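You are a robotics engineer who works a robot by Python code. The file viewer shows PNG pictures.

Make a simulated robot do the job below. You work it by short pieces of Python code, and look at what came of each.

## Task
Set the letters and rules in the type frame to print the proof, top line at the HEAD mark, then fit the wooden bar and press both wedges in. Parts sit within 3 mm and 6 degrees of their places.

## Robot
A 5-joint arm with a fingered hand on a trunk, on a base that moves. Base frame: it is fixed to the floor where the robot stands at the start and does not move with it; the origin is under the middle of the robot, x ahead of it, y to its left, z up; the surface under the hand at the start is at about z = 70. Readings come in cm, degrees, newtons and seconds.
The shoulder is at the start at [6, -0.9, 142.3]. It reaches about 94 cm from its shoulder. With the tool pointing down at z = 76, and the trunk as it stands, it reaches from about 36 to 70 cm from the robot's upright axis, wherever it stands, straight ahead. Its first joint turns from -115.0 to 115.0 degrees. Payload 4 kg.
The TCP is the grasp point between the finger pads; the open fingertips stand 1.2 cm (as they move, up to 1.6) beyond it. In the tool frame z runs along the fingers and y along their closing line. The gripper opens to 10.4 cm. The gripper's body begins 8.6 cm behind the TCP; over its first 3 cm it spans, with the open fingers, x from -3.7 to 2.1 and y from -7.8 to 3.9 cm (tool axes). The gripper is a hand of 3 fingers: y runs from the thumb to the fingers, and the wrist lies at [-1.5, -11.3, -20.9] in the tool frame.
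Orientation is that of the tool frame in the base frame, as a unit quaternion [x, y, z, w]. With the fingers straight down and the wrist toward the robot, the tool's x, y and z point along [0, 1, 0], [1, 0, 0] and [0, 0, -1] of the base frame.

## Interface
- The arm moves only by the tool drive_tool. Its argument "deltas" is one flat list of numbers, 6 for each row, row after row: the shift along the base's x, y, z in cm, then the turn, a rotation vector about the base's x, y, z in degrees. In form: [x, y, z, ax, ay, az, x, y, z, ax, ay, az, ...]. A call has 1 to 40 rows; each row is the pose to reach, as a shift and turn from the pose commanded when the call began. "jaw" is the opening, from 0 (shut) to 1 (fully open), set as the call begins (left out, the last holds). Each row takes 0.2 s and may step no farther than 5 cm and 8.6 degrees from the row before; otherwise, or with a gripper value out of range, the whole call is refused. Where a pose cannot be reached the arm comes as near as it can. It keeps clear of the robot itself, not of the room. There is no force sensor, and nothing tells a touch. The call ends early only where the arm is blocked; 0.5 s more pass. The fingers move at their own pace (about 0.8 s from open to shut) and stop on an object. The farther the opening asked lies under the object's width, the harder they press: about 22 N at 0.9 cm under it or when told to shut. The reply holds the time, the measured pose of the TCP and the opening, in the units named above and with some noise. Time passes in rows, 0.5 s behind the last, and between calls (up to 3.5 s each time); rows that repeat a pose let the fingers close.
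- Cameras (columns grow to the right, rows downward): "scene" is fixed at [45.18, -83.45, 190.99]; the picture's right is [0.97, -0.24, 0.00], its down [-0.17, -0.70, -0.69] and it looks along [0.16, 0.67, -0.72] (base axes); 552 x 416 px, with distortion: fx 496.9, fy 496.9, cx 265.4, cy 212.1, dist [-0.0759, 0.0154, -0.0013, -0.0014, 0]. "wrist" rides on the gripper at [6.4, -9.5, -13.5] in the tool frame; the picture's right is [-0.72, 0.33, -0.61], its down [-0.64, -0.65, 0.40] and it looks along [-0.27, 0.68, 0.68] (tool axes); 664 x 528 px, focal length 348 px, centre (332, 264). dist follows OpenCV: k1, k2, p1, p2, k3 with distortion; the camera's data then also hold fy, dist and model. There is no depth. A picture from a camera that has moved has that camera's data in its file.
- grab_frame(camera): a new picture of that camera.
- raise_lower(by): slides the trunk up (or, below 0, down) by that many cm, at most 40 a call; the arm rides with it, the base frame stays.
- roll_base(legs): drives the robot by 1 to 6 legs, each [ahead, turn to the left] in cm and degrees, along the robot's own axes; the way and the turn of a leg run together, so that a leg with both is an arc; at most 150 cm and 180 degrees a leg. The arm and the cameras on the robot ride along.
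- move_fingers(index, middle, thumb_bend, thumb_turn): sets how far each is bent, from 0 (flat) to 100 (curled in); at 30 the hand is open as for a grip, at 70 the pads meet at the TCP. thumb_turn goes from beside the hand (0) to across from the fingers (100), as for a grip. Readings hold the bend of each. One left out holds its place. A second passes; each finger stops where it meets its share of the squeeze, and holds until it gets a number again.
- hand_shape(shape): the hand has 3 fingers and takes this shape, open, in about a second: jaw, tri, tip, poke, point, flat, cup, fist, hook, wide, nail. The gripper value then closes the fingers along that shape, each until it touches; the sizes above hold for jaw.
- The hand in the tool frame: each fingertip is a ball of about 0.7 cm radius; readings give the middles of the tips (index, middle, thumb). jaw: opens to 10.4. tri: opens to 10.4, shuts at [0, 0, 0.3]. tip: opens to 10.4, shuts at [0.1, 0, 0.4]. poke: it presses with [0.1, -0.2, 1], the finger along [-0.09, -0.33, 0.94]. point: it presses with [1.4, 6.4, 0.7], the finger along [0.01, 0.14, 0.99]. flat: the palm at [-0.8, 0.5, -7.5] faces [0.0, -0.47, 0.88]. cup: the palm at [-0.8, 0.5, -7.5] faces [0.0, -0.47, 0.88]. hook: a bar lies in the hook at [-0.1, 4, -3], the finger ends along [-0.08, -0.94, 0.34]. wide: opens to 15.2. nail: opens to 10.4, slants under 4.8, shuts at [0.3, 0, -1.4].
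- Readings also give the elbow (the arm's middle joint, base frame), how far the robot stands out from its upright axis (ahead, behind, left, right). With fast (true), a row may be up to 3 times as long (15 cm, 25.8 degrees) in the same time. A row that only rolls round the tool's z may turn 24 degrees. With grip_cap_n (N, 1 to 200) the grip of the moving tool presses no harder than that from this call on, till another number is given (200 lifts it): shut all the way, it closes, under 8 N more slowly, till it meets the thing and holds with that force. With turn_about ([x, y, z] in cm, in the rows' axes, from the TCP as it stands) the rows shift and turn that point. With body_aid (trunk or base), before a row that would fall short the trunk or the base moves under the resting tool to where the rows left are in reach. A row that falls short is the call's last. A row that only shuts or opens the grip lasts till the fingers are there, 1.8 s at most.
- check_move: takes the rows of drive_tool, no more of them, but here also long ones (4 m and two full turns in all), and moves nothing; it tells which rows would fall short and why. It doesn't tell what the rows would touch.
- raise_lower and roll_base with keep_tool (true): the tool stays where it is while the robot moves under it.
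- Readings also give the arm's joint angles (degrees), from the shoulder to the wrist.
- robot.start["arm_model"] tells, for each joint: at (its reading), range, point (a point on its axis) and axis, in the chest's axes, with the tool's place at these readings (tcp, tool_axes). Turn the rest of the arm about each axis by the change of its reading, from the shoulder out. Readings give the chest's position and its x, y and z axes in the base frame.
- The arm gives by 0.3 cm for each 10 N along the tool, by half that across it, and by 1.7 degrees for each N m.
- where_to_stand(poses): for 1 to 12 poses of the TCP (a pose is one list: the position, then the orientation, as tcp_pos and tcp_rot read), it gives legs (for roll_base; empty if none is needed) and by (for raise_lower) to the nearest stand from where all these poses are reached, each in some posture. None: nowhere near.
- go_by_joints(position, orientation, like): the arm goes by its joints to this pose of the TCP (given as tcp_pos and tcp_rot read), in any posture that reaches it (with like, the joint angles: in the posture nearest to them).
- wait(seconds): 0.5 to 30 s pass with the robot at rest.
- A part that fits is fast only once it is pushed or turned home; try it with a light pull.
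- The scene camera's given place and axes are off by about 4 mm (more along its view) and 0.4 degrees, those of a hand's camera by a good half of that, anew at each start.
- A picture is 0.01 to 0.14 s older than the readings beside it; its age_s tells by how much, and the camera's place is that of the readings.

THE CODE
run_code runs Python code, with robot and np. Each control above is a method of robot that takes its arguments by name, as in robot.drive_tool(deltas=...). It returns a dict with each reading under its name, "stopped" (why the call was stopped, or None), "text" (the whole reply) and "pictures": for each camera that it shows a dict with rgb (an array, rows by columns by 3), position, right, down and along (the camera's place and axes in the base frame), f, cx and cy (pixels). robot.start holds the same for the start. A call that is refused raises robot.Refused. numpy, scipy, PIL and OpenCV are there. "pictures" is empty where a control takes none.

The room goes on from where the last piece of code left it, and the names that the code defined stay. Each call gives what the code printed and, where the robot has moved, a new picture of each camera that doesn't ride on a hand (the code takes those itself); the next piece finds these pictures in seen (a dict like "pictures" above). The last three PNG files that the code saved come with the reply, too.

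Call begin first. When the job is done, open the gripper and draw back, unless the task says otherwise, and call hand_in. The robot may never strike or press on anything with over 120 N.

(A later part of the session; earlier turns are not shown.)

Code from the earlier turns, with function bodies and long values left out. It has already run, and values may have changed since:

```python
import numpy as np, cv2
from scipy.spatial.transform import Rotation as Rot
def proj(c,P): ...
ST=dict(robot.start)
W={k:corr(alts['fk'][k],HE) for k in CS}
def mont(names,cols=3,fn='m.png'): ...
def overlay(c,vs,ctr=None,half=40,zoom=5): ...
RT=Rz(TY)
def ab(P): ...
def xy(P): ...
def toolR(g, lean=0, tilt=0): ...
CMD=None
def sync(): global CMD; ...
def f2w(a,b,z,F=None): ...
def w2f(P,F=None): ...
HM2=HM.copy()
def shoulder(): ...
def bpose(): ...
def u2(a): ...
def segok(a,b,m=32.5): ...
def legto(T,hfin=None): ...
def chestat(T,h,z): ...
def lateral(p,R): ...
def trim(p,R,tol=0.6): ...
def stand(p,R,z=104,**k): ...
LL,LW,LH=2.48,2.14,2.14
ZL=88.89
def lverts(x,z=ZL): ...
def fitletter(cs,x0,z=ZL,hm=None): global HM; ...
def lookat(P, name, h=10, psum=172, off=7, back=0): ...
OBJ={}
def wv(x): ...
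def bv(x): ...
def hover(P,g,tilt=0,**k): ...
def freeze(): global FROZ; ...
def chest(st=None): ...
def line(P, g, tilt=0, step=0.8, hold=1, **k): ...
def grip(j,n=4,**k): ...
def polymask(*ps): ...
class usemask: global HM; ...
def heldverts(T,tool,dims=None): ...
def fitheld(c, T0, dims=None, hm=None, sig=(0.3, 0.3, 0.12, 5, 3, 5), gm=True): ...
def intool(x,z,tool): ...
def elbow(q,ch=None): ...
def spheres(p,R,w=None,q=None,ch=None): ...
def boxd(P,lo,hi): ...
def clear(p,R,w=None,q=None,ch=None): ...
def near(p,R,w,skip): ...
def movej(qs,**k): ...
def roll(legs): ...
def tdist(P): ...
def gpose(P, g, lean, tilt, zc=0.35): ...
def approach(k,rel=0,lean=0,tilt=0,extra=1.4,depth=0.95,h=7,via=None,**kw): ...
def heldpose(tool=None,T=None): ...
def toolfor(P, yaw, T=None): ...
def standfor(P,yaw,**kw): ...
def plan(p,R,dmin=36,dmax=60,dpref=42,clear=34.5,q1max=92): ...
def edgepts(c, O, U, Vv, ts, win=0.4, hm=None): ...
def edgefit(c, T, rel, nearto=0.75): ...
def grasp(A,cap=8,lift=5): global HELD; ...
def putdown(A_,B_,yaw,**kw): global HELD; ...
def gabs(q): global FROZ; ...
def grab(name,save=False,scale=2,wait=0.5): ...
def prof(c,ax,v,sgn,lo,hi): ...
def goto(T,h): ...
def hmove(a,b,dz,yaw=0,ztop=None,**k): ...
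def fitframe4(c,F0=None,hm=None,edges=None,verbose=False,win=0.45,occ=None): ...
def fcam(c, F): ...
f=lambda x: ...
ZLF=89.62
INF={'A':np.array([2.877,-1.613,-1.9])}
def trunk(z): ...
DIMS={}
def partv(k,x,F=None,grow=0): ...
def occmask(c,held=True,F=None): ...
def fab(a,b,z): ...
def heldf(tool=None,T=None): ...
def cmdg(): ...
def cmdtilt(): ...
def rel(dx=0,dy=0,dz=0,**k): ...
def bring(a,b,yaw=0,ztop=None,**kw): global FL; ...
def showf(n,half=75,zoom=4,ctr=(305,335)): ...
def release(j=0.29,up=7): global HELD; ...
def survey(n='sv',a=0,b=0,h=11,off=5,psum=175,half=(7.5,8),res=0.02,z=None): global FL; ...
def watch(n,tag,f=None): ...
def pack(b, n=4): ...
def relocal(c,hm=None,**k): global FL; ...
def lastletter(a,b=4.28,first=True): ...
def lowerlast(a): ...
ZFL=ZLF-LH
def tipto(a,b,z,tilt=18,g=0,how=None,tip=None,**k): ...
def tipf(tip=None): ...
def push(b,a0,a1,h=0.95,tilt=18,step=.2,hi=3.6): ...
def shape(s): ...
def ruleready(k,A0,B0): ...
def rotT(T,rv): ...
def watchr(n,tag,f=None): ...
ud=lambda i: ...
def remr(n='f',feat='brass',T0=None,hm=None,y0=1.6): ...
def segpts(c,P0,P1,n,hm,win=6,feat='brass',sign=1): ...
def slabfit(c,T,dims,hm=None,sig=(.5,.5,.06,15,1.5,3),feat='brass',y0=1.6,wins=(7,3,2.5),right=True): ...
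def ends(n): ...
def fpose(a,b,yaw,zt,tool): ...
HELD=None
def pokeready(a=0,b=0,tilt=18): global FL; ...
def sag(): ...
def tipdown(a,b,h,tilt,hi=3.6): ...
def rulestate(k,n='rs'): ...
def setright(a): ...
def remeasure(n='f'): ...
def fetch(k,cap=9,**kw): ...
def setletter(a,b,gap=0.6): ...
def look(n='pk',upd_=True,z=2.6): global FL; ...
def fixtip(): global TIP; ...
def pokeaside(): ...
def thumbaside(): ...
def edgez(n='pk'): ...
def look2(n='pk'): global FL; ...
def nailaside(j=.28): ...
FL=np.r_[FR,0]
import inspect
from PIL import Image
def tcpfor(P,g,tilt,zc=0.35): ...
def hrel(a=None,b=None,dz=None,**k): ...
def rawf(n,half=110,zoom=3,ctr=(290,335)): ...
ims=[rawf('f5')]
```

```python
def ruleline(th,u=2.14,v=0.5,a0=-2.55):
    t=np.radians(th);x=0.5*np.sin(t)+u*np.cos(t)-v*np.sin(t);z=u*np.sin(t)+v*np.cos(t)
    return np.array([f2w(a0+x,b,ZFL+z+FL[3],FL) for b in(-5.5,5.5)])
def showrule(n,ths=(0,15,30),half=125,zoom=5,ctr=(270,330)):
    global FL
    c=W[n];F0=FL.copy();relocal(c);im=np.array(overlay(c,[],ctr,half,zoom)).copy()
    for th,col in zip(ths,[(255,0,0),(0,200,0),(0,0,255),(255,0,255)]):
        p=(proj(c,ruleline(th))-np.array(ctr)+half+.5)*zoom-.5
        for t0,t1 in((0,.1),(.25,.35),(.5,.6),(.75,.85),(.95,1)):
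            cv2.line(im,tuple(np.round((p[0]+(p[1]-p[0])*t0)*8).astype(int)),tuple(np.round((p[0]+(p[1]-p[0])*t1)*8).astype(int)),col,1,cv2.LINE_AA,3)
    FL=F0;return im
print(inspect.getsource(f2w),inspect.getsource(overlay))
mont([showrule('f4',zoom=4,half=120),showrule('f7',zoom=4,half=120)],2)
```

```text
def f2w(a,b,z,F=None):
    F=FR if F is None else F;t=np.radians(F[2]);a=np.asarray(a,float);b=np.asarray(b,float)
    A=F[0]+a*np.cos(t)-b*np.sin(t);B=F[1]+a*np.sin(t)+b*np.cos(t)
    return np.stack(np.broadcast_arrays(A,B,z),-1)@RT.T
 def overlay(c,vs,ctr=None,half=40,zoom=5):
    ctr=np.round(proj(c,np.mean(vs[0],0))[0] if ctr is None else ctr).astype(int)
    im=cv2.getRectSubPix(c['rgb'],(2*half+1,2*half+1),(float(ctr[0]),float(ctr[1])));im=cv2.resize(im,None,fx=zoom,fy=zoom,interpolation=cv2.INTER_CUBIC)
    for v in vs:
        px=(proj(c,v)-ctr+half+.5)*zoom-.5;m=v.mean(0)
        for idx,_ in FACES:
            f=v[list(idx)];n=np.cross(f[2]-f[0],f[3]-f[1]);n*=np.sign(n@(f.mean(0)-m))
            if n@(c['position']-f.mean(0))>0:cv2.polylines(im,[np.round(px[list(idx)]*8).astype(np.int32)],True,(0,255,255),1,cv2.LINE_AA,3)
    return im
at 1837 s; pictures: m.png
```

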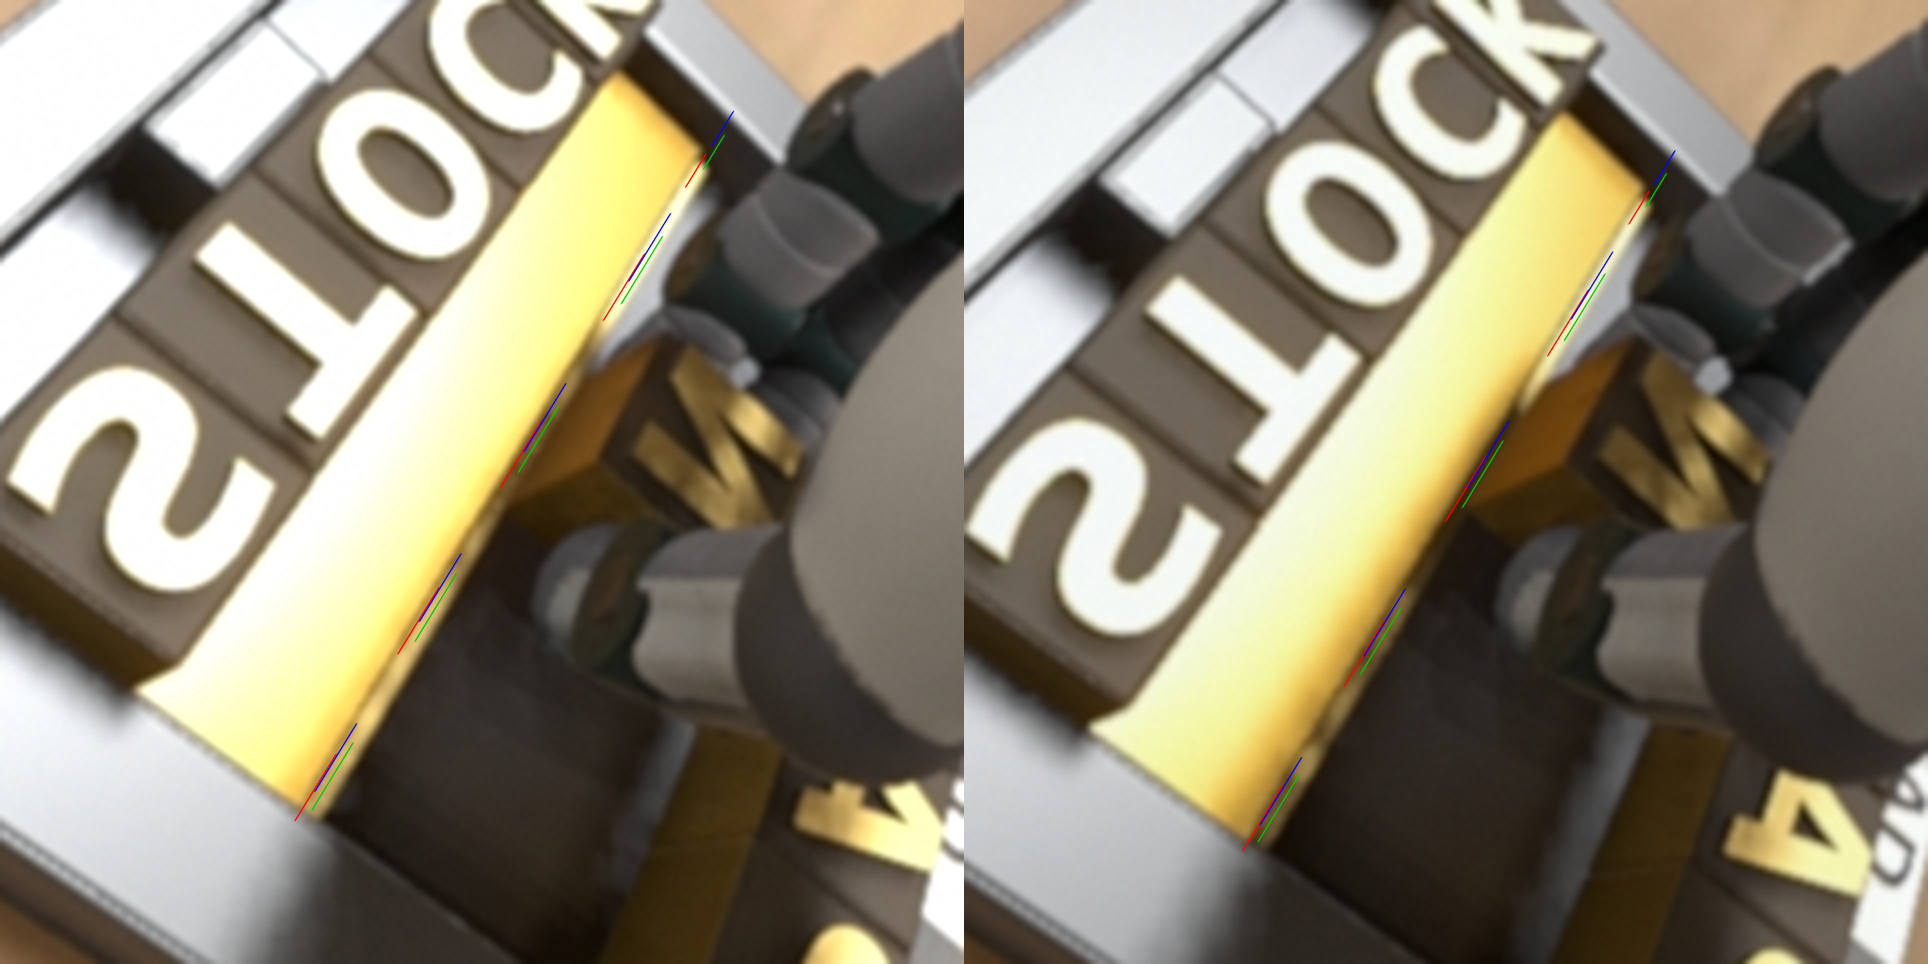

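```python
rel(dx=0.35,step=.1);rel(dz=-0.72,step=.15);remeasure('f3');print(sag())
for i in range(6):
    rel(dx=-0.1,step=.1);remeasure('f5');print('   cmd',round(ab(CMD[0])[0],2),sag(),ST['fingertips'])
    x=heldf()
    if sag()[0]>.2:break
mont([showrule('f5',zoom=4,half=120),showf('f5',60,8,(305,335))],2)
```

```text
f3 in hand [ 0.044 -0.044  2.826] frame [ 0.165 -0.071  0.006  0.091] (30, 17, 0.01) -> part [ 1.35   0.02  89.573  1.721  0.137]
[-0.082  0.086  0.023]
f5 in hand [-0.054  0.037 -1.928] frame [ 0.186 -0.02  -0.057  0.008] (30, 15, 0.011) -> part [ 1.194 -0.085 89.656 -0.143  0.084]
   cmd 53.46 [-0.121  0.031  0.093] [[0.55, 1.33, 0.28], [-1.19, 1.29, 0.38], [0.0, -1.67, 0.34]]
f5 in hand [ 0.001 -0.004  0.032] frame [ 0.087 -0.02  -0.187  0.025] (30, 15, 0.012) -> part [ 1.198 -0.081 89.639  0.019  0.031]
   cmd 53.36 [-0.021  0.031  0.093] [[0.55, 1.33, 0.28], [-1.19, 1.29, 0.38], [0.0, -1.67, 0.34]]
f5 in hand [-0.012 -0.023  0.176] frame [ 0.058 -0.037 -0.169  0.012] (31, 15, 0.012) -> part [ 1.151 -0.077 89.652  0.177  0.022]
   cmd 53.26 [0.079 0.042 0.066] [[0.58, 1.24, 0.35], [-1.19, 1.29, 0.38], [0.0, -1.67, 0.34]]
f5 in hand [-0.003  0.003  0.361] frame [ 0.    -0.05  -0.235  0.004] (26, 15, 0.012) -> part [ 1.107 -0.065 89.66   0.603  0.076]
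   cmd 53.16 [0.045 0.036 0.066] [[0.58, 1.24, 0.35], [-1.19, 1.29, 0.38], [0.0, -1.67, 0.34]]
f5 in hand [ 0.005 -0.022 -0.038] frame [-0.076 -0.019 -0.219 -0.009] (26, 15, 0.01) -> part [ 1.106 -0.092 89.673  0.55   0.129]
   cmd 53.06 [0.137 0.09  0.17 ] [[0.58, 1.24, 0.35], [-1.19, 1.29, 0.38], [0.0, -1.67, 0.34]]
f5 in hand [-0.056  0.094 -0.524] frame [-0.13  -0.033 -0.214 -0.086] (26, 15, 0.008) -> part [ 0.967 -0.134 89.75   0.021  0.182]
   cmd 52.96 [0.238 0.065 0.209] [[0.63, 1.32, 0.35], [-1.19, 1.29, 0.38], [0.0, -1.77, 0.33]]
Traceback (most recent call last):
  File "code118", line 6, in <module>
    mont([showrule('f5',zoom=4,half=120),showf('f5',60,8,(305,335))],2)
    ~~~~^^^^^^^^^^^^^^^^^^^^^^^^^^^^^^^^^^^^^^^^^^^^^^^^^^^^^^^^^^^^^^^
  File "code17", line 12, in mont
    Image.fromarray(np.vstack([np.hstack(ims[i:i+cols]) for i in range(0,len(ims),cols)])).save(fn)
                               ~~~~~~~~~^^^^^^^^^^^^^^^
ValueError: all the input array dimensions except for the concatenation axis must match exactly, but along dimension 0, the array at index 0 has size 964 and the array at index 1 has size 968
at 1847 s; pictures: scene
```

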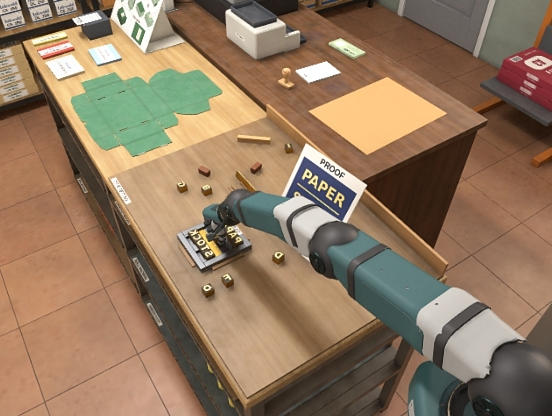

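```python
def mont(ims,cols,fn='m.png'):
    ims=[np.asarray(i) for i in ims];h=max(i.shape[0] for i in ims);w=max(i.shape[1] for i in ims)
    ims=[np.pad(i,((0,h-i.shape[0]),(0,w-i.shape[1]),(0,0))) for i in ims]
    while len(ims)%cols:ims.append(np.zeros_like(ims[0]))
    Image.fromarray(np.vstack([np.hstack(ims[i:i+cols]) for i in range(0,len(ims),cols)])).save(fn)
def showheld(n,half=60,zoom=8):
    c=W[n];return overlay(c,[heldverts(HELD['T'],c['tool'],HELD.get('dims'))],(305,335),half,zoom)
mont([showrule('f5',zoom=4,half=120),showheld('f5')],2)
```

```text
at 1847 s; pictures: m.png
```

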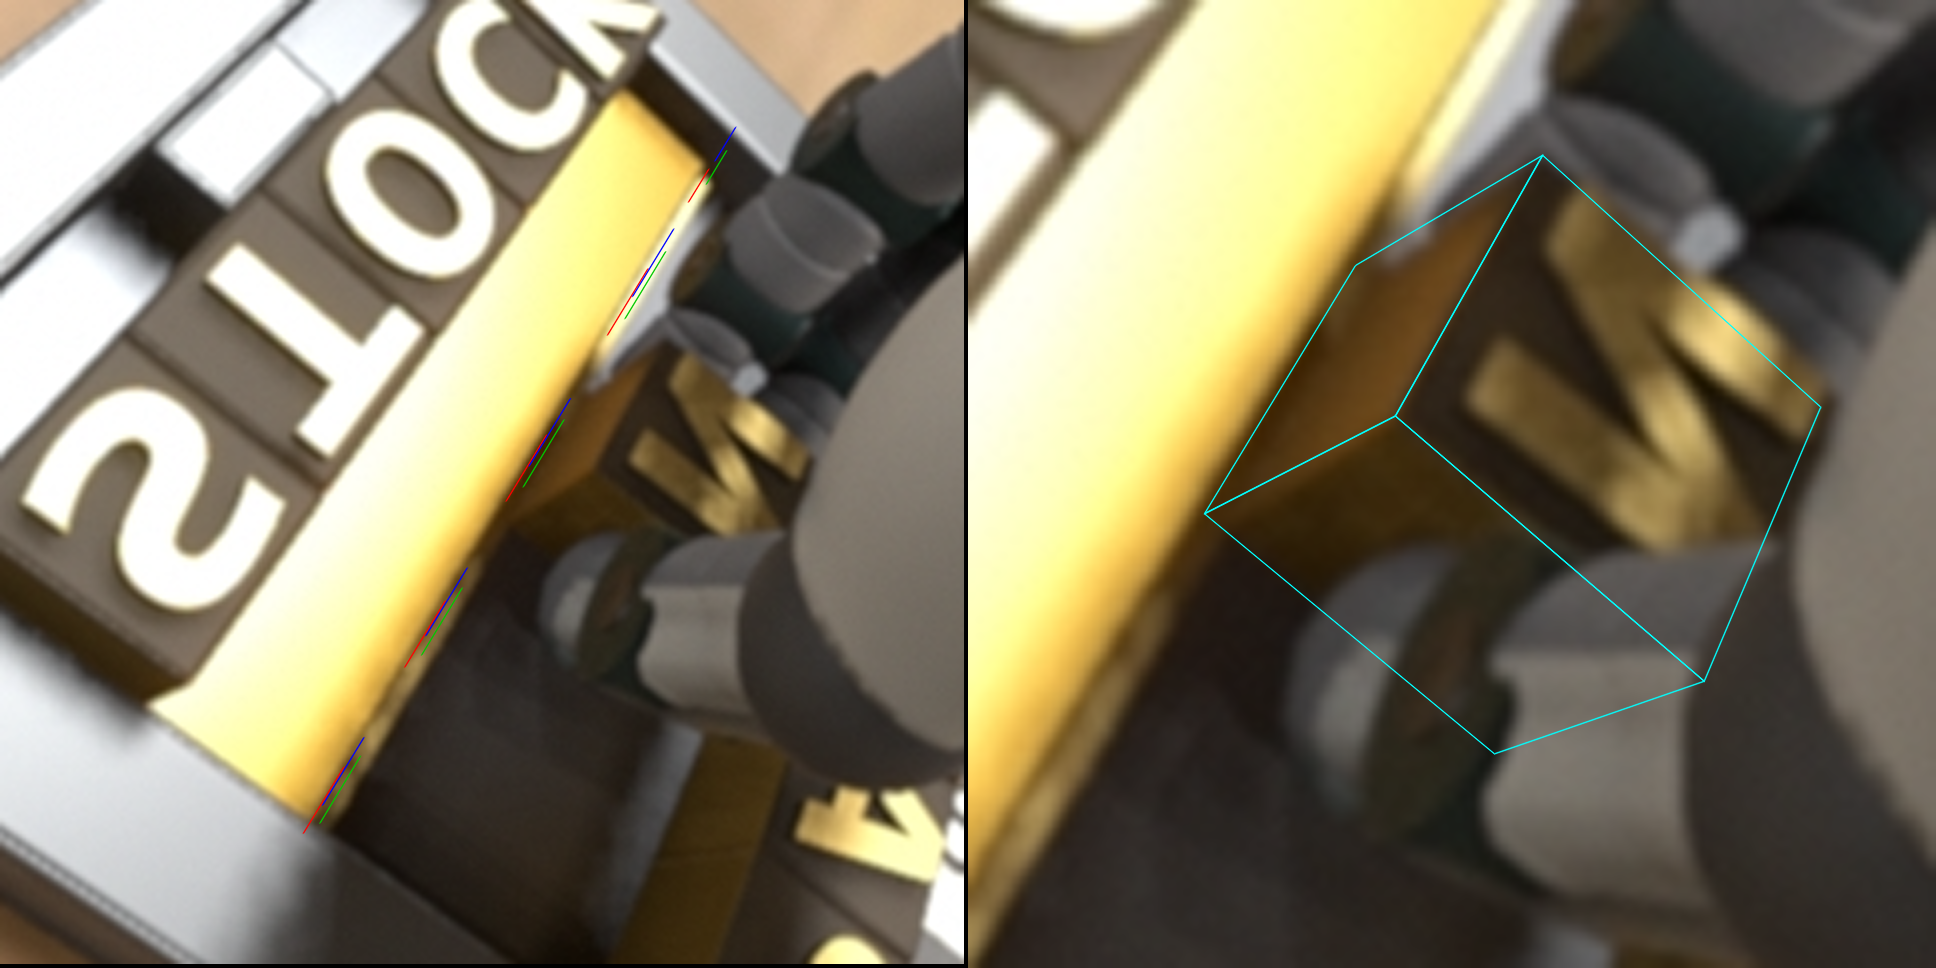

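```python
rel(dx=-0.06,dz=0.5,step=.12,hold=0);remeasure('f6');print(sag(),ST['fingertips'])
mont([showrule('f6',zoom=4,half=120),showheld('f6')],2)
```

```text
in-hand reading rejected [-0.045  0.059 -0.395] 0.06846706055851744
f6 in hand [-0.045  0.059 -0.395] frame [-0.135 -0.056 -0.216 -0.003] (26, 16, 0.011) -> part [ 0.911 -0.111 90.167  0.023  0.214]
[0.298 0.07  0.105] [[0.63, 1.32, 0.35], [-1.19, 1.29, 0.38], [0.05, -1.7, 0.29]]
at 1849 s; pictures: scene, m.png
```

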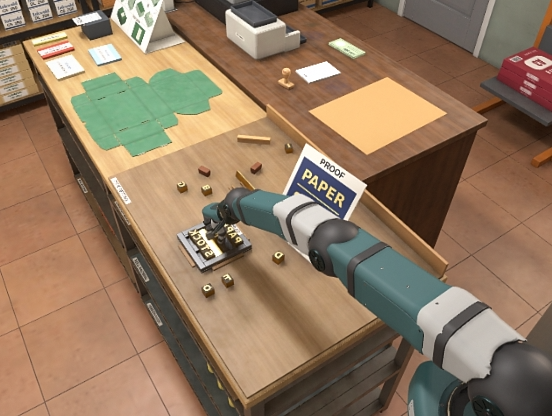

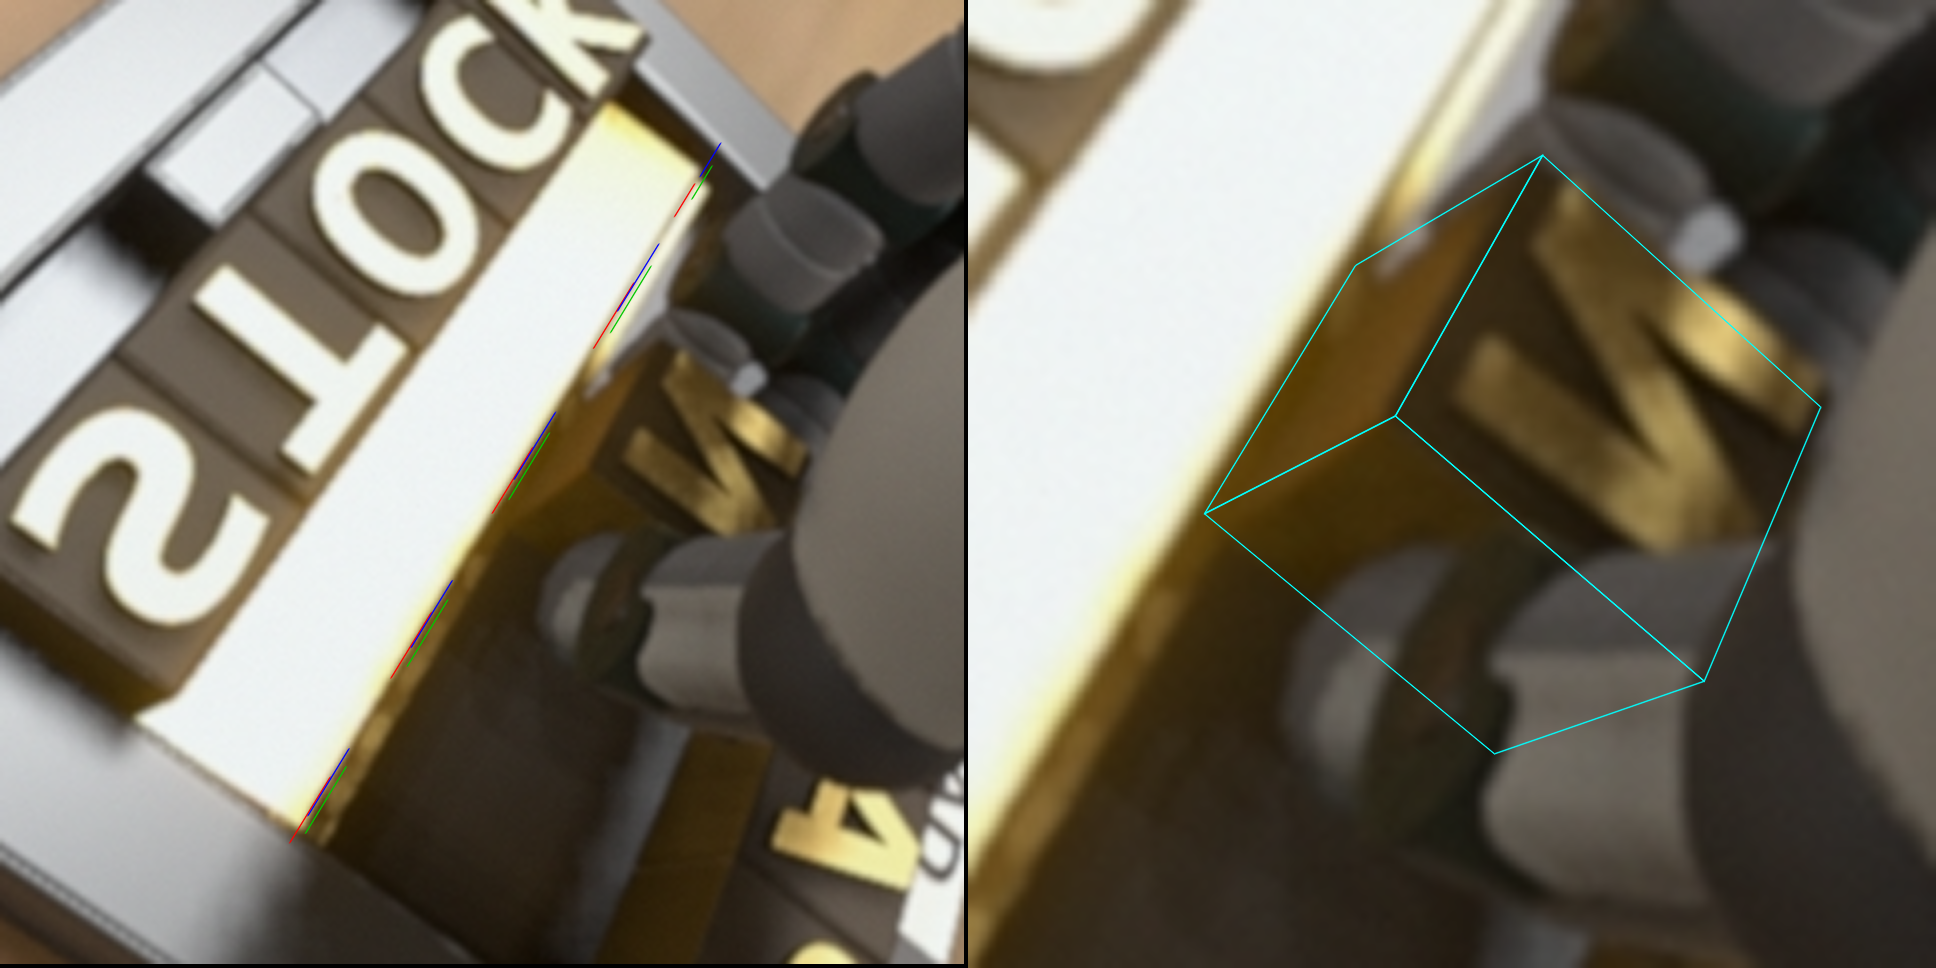

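```python
rel(dx=-0.08,dz=0.6,step=.12,hold=0);c=grab('f6');print(relocal(c),heldf(),sag(),ST['fingertips'])
mont([showrule('f6',(0,20,30),zoom=4,half=120),showheld('f6')],2)
```

```text
(array([-0.09 , -0.079, -0.035, -0.03 ]), (26, 16, 0.011)) [ 0.786 -0.091 90.793 -0.159  0.256] [0.218 0.084 0.078] [[0.63, 1.32, 0.35], [-1.1, 1.33, 0.46], [0.05, -1.7, 0.29]]
at 1851 s; pictures: scene, m.png
```

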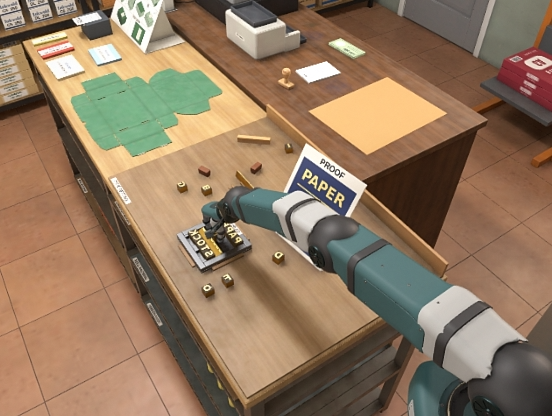

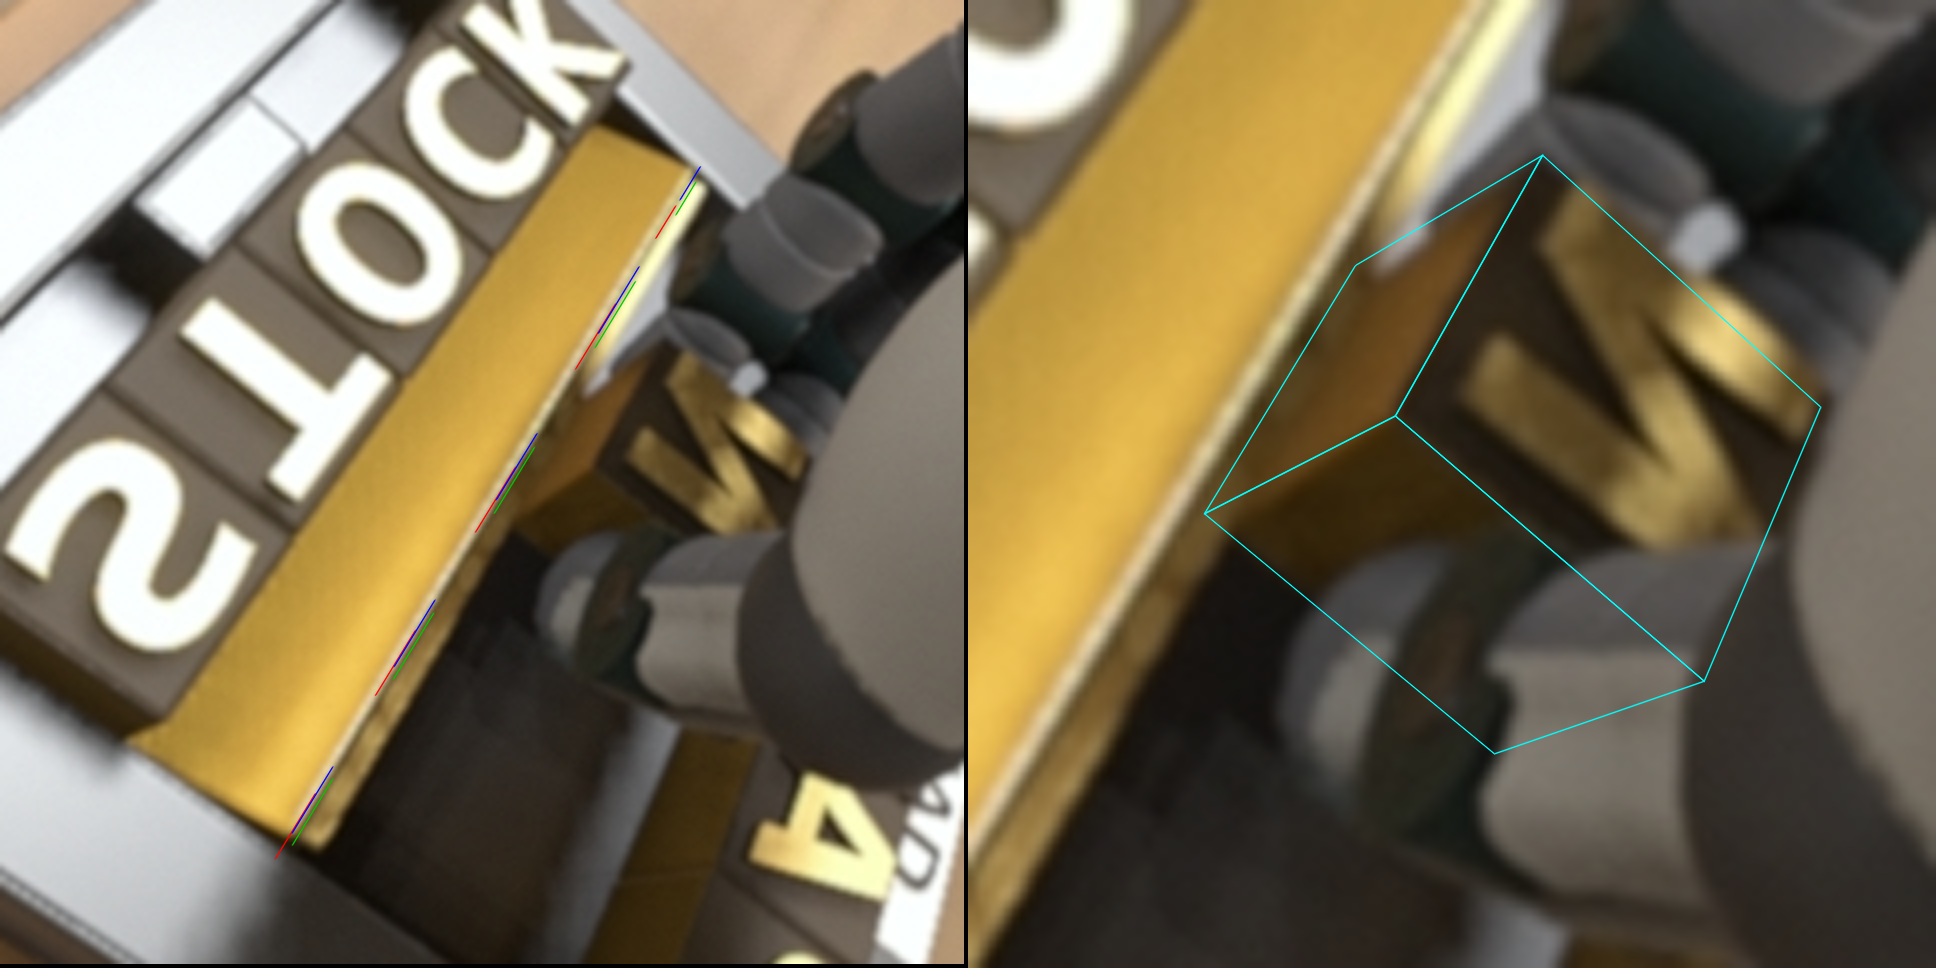

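```python
rel(dx=-0.36,dz=0.4,step=.12,hold=0);c=grab('f6');print(relocal(c),heldf(),sag(),ST['fingertips'])
mont([showrule('f6',(30,45,60),zoom=4,half=120),showheld('f6')],2)
```

```text
(array([-0.028, -0.091, -0.163, -0.267]), (26, 14, 0.008)) [ 0.367 -0.079 91.431 -0.03   0.448] [0.156 0.105 0.213] [[0.69, 1.35, 0.37], [-1.1, 1.33, 0.46], [0.1, -1.68, 0.21]]
at 1853 s; pictures: scene, m.png
```

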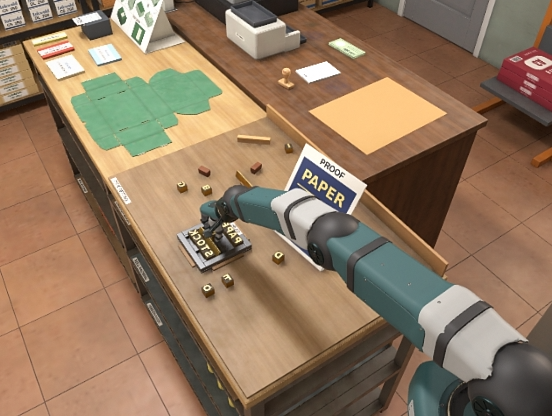

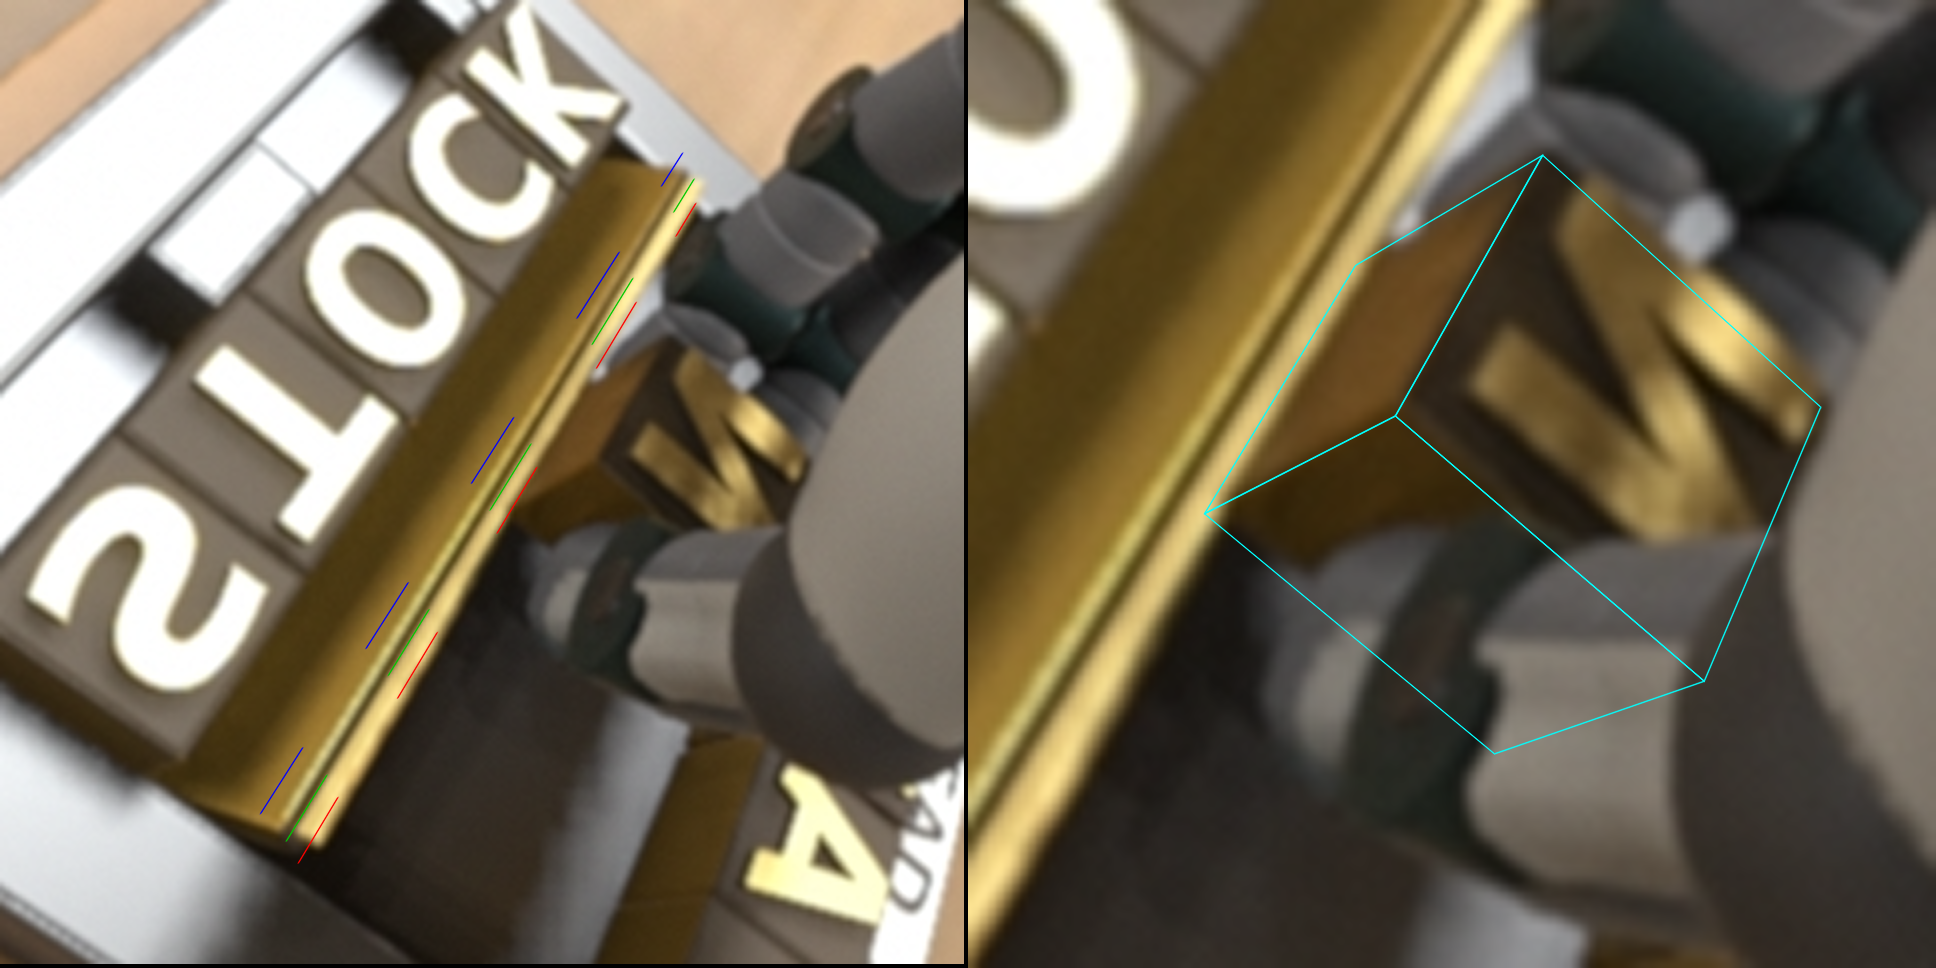

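```python
rel(dx=-0.6,dz=-0.08,step=.12,hold=0);c=grab('f6');print(relocal(c),heldf(),sag(),ST['fingertips']);ims=[showrule('f6',(60,75,90),zoom=4,half=120)]
assert sag()[0]<.35
rel(dx=-0.45,dz=-0.15,step=.12,hold=0);c=grab('f7');print(relocal(c),heldf(),sag(),ST['fingertips'])
mont(ims+[showrule('f7',(60,75,90),zoom=4,half=120)],2)
```

```text
note: f6 reading - command [0.166 0.188 0.409] [0.075 0.024 0.336]
(array([-0.025, -0.138,  0.089, -0.485]), (26, 14, 0.009)) [-0.231 -0.033 91.568 -0.283  0.766] [0.166 0.188 0.409] [[0.67, 1.32, 0.32], [-1.1, 1.33, 0.46], [0.17, -1.74, 0.18]]
note: f7 reading - command [-0.079  0.239  0.514] [-0.12   0.143  0.606]
frame reading rejected [ 0.132 -0.149 -0.124 -0.553] (26, 13, 0.015)
(array([-0.025, -0.138,  0.089, -0.485]), None) [-0.678 -0.033 91.417 -0.283  1.005] [-0.079  0.239  0.514] [[0.67, 1.32, 0.32], [-1.1, 1.33, 0.46], [-0.04, -1.66, 0.18]]
frame reading rejected [ 0.132 -0.149 -0.124 -0.553] (26, 13, 0.015)
at 1857 s; pictures: scene, m.png
```

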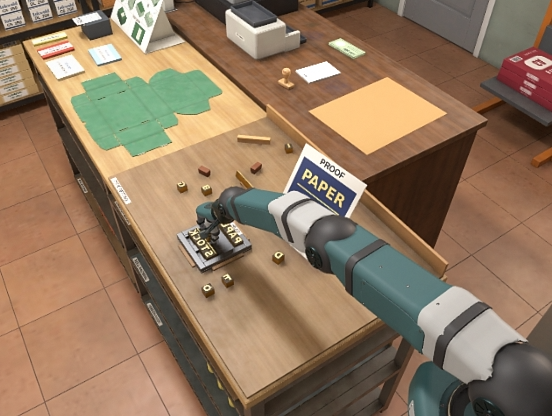

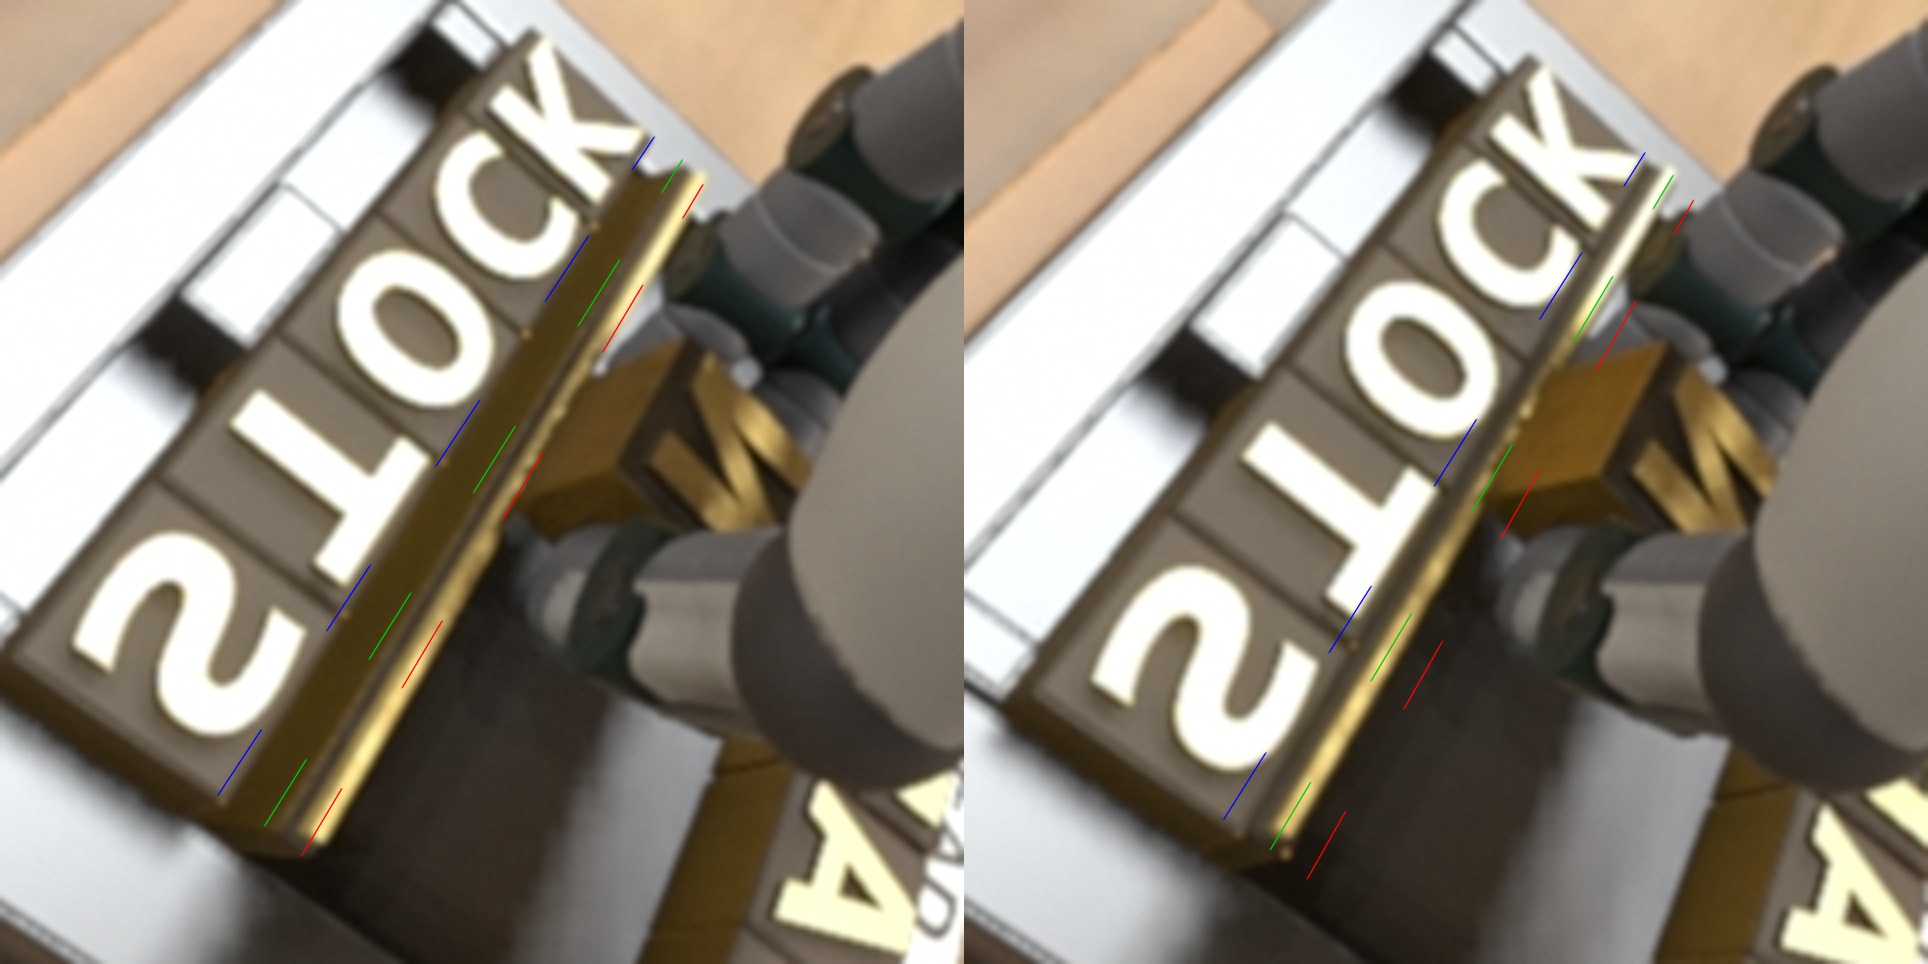

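```python
rel(dx=-0.05,dz=0.45,step=.1,hold=1);c=grab('f6');print(relocal(c),heldf(),sag(),ST['fingertips']);ims=[showrule('f6',(60,75,90),zoom=4,half=120)]
rel(dz=0.6,step=.1,hold=1);c=grab('f7');print(relocal(c),heldf(),sag(),ST['fingertips'])
mont(ims+[showrule('f7',(60,75,90),zoom=4,half=120)],2)
```

```text
(array([ 0.111, -0.148, -0.158, -0.159]), (26, 13, 0.016)) [-0.864 -0.025 91.541 -0.036  1.032] [-0.028  0.227  0.221] [[0.48, 1.31, 0.35], [-1.1, 1.33, 0.46], [0.11, -1.68, 0.2]]
(array([ 0.213, -0.037, -0.088, -0.051]), (31, 19, 0.024)) [-0.966 -0.136 92.034 -0.105  1.032] [-0.15  -0.01   0.058] [[0.72, 1.39, 0.37], [-1.1, 1.33, 0.46], [0.15, -1.59, 0.21]]
at 1861 s; pictures: scene, m.png
```

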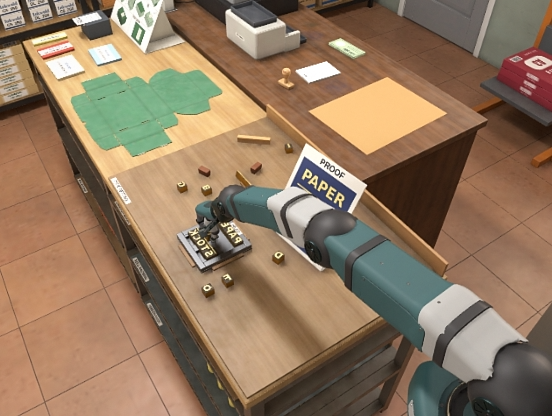

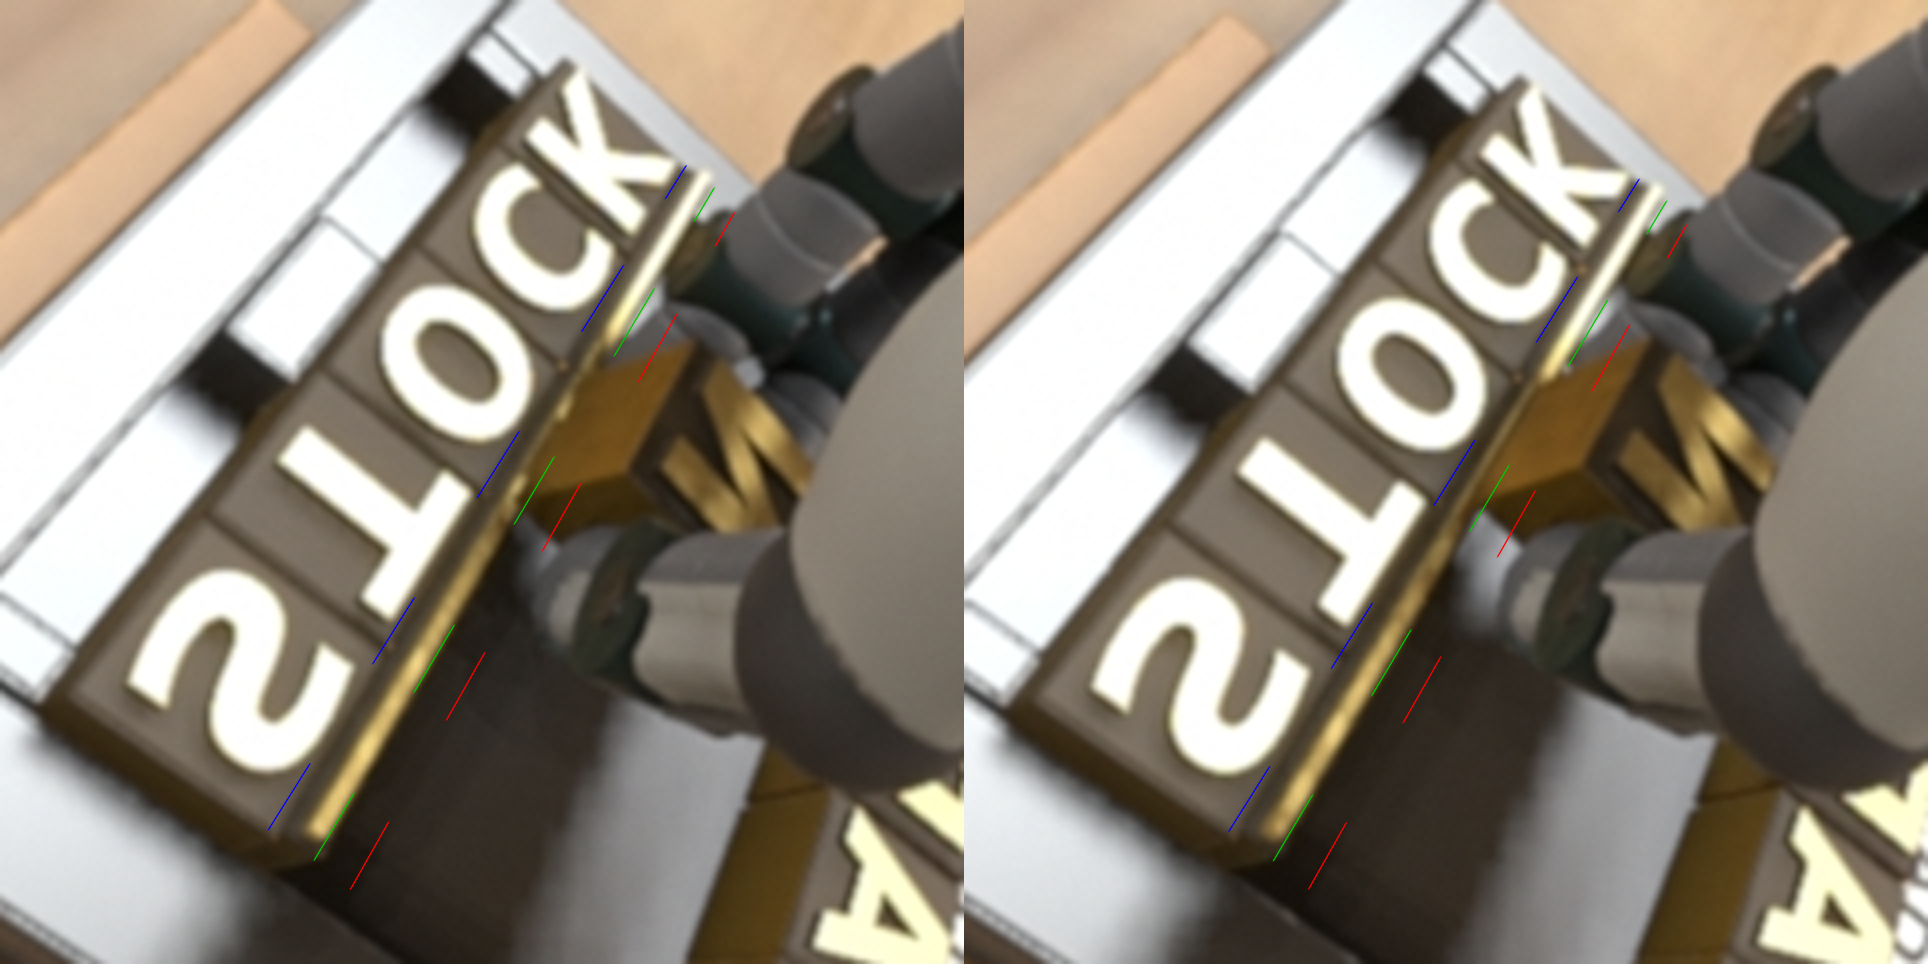

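```python
rel(dx=0.15,dz=1.0,step=.15);rel(dz=4,step=.8);c=grab('f7');print(relocal(c),sag(),ST['fingertips'])
DIMS['R1']=(0.5,11,LH,ZLF);INF['R1']=np.array([-2.3,0,0.])
T0=HELD['T'];ims=[showrule('f7',(90,),zoom=4,half=120)]
def pitched(T,deg,about=np.array([0,0,.35])):
    R=Rot.from_rotvec([0,np.radians(deg),0]).as_matrix();return (about+R@(T[0]-about),R@T[1])
for d in(12,20):
    ims.append(overlay(c,[heldverts(pitched(T0,d),c['tool'])],(305,335),60,8))
mont(ims,2)
```

```text
(array([ 0.036, -0.099,  0.05 , -0.015]), (31, 20, 0.015)) [-0.03   0.079  0.026] [[0.65, 1.35, 0.51], [-1.1, 1.33, 0.46], [0.1, -1.67, 0.34]]
at 1865 s; pictures: scene, m.png
```

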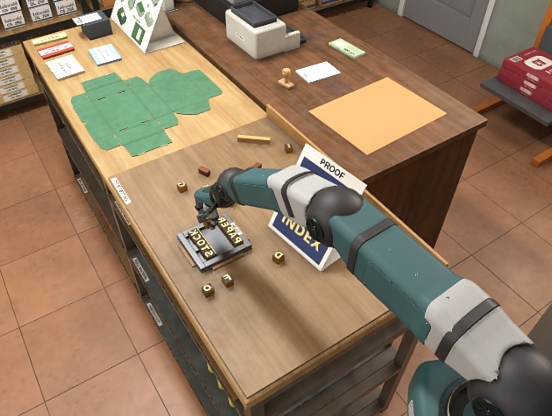

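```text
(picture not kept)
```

```python
VERB=False
hover([CMD[0]@RT[:,0],CMD[0]@RT[:,1],102],cmdg(),0)
A1,B1=56,-38
print('stand',standfor([A1,B1,ZL],0));P,g=toolfor([A1,B1,ZL+0.05],0);print(P,g,near(xy(P),toolR(g,0,0),3.8,'N'))
up=np.array([0,0,1.])
hover([P[0],P[1],102],g,0);hover(P+up*3,g,0);line(P+up*.6,g,0);l=line(P,g,0,step=.15);print(l,sag())
c=grab('p0');ims=[showheld('p0')]
grip(0,n=3,grip_cap_n=3);grip(3.3/10.4,n=6);line(P+up*3,g,0,step=.4);line(P+up*7.5,g,0,step=1.5);c=grab('p1')
y,e=fitletter([c],[A1,B1,0],hm=HM2);OBJ['N']=y;print('left at',y,round(e,1));HELD=None
mont(ims+[overlay(c,[lverts(y)],None,60,8)],2)
```

```text
stand (np.float64(0.03552709056446645), np.float64(40.69652567639812))
[ 55.927 -37.978  88.19 ] 92.364653717735 {}
-0.4702629685125112 [0.003 0.046 0.027]
left at [ 56.066 -37.989   2.372] 9.0
at 1885 s; pictures: scene, m.png
```

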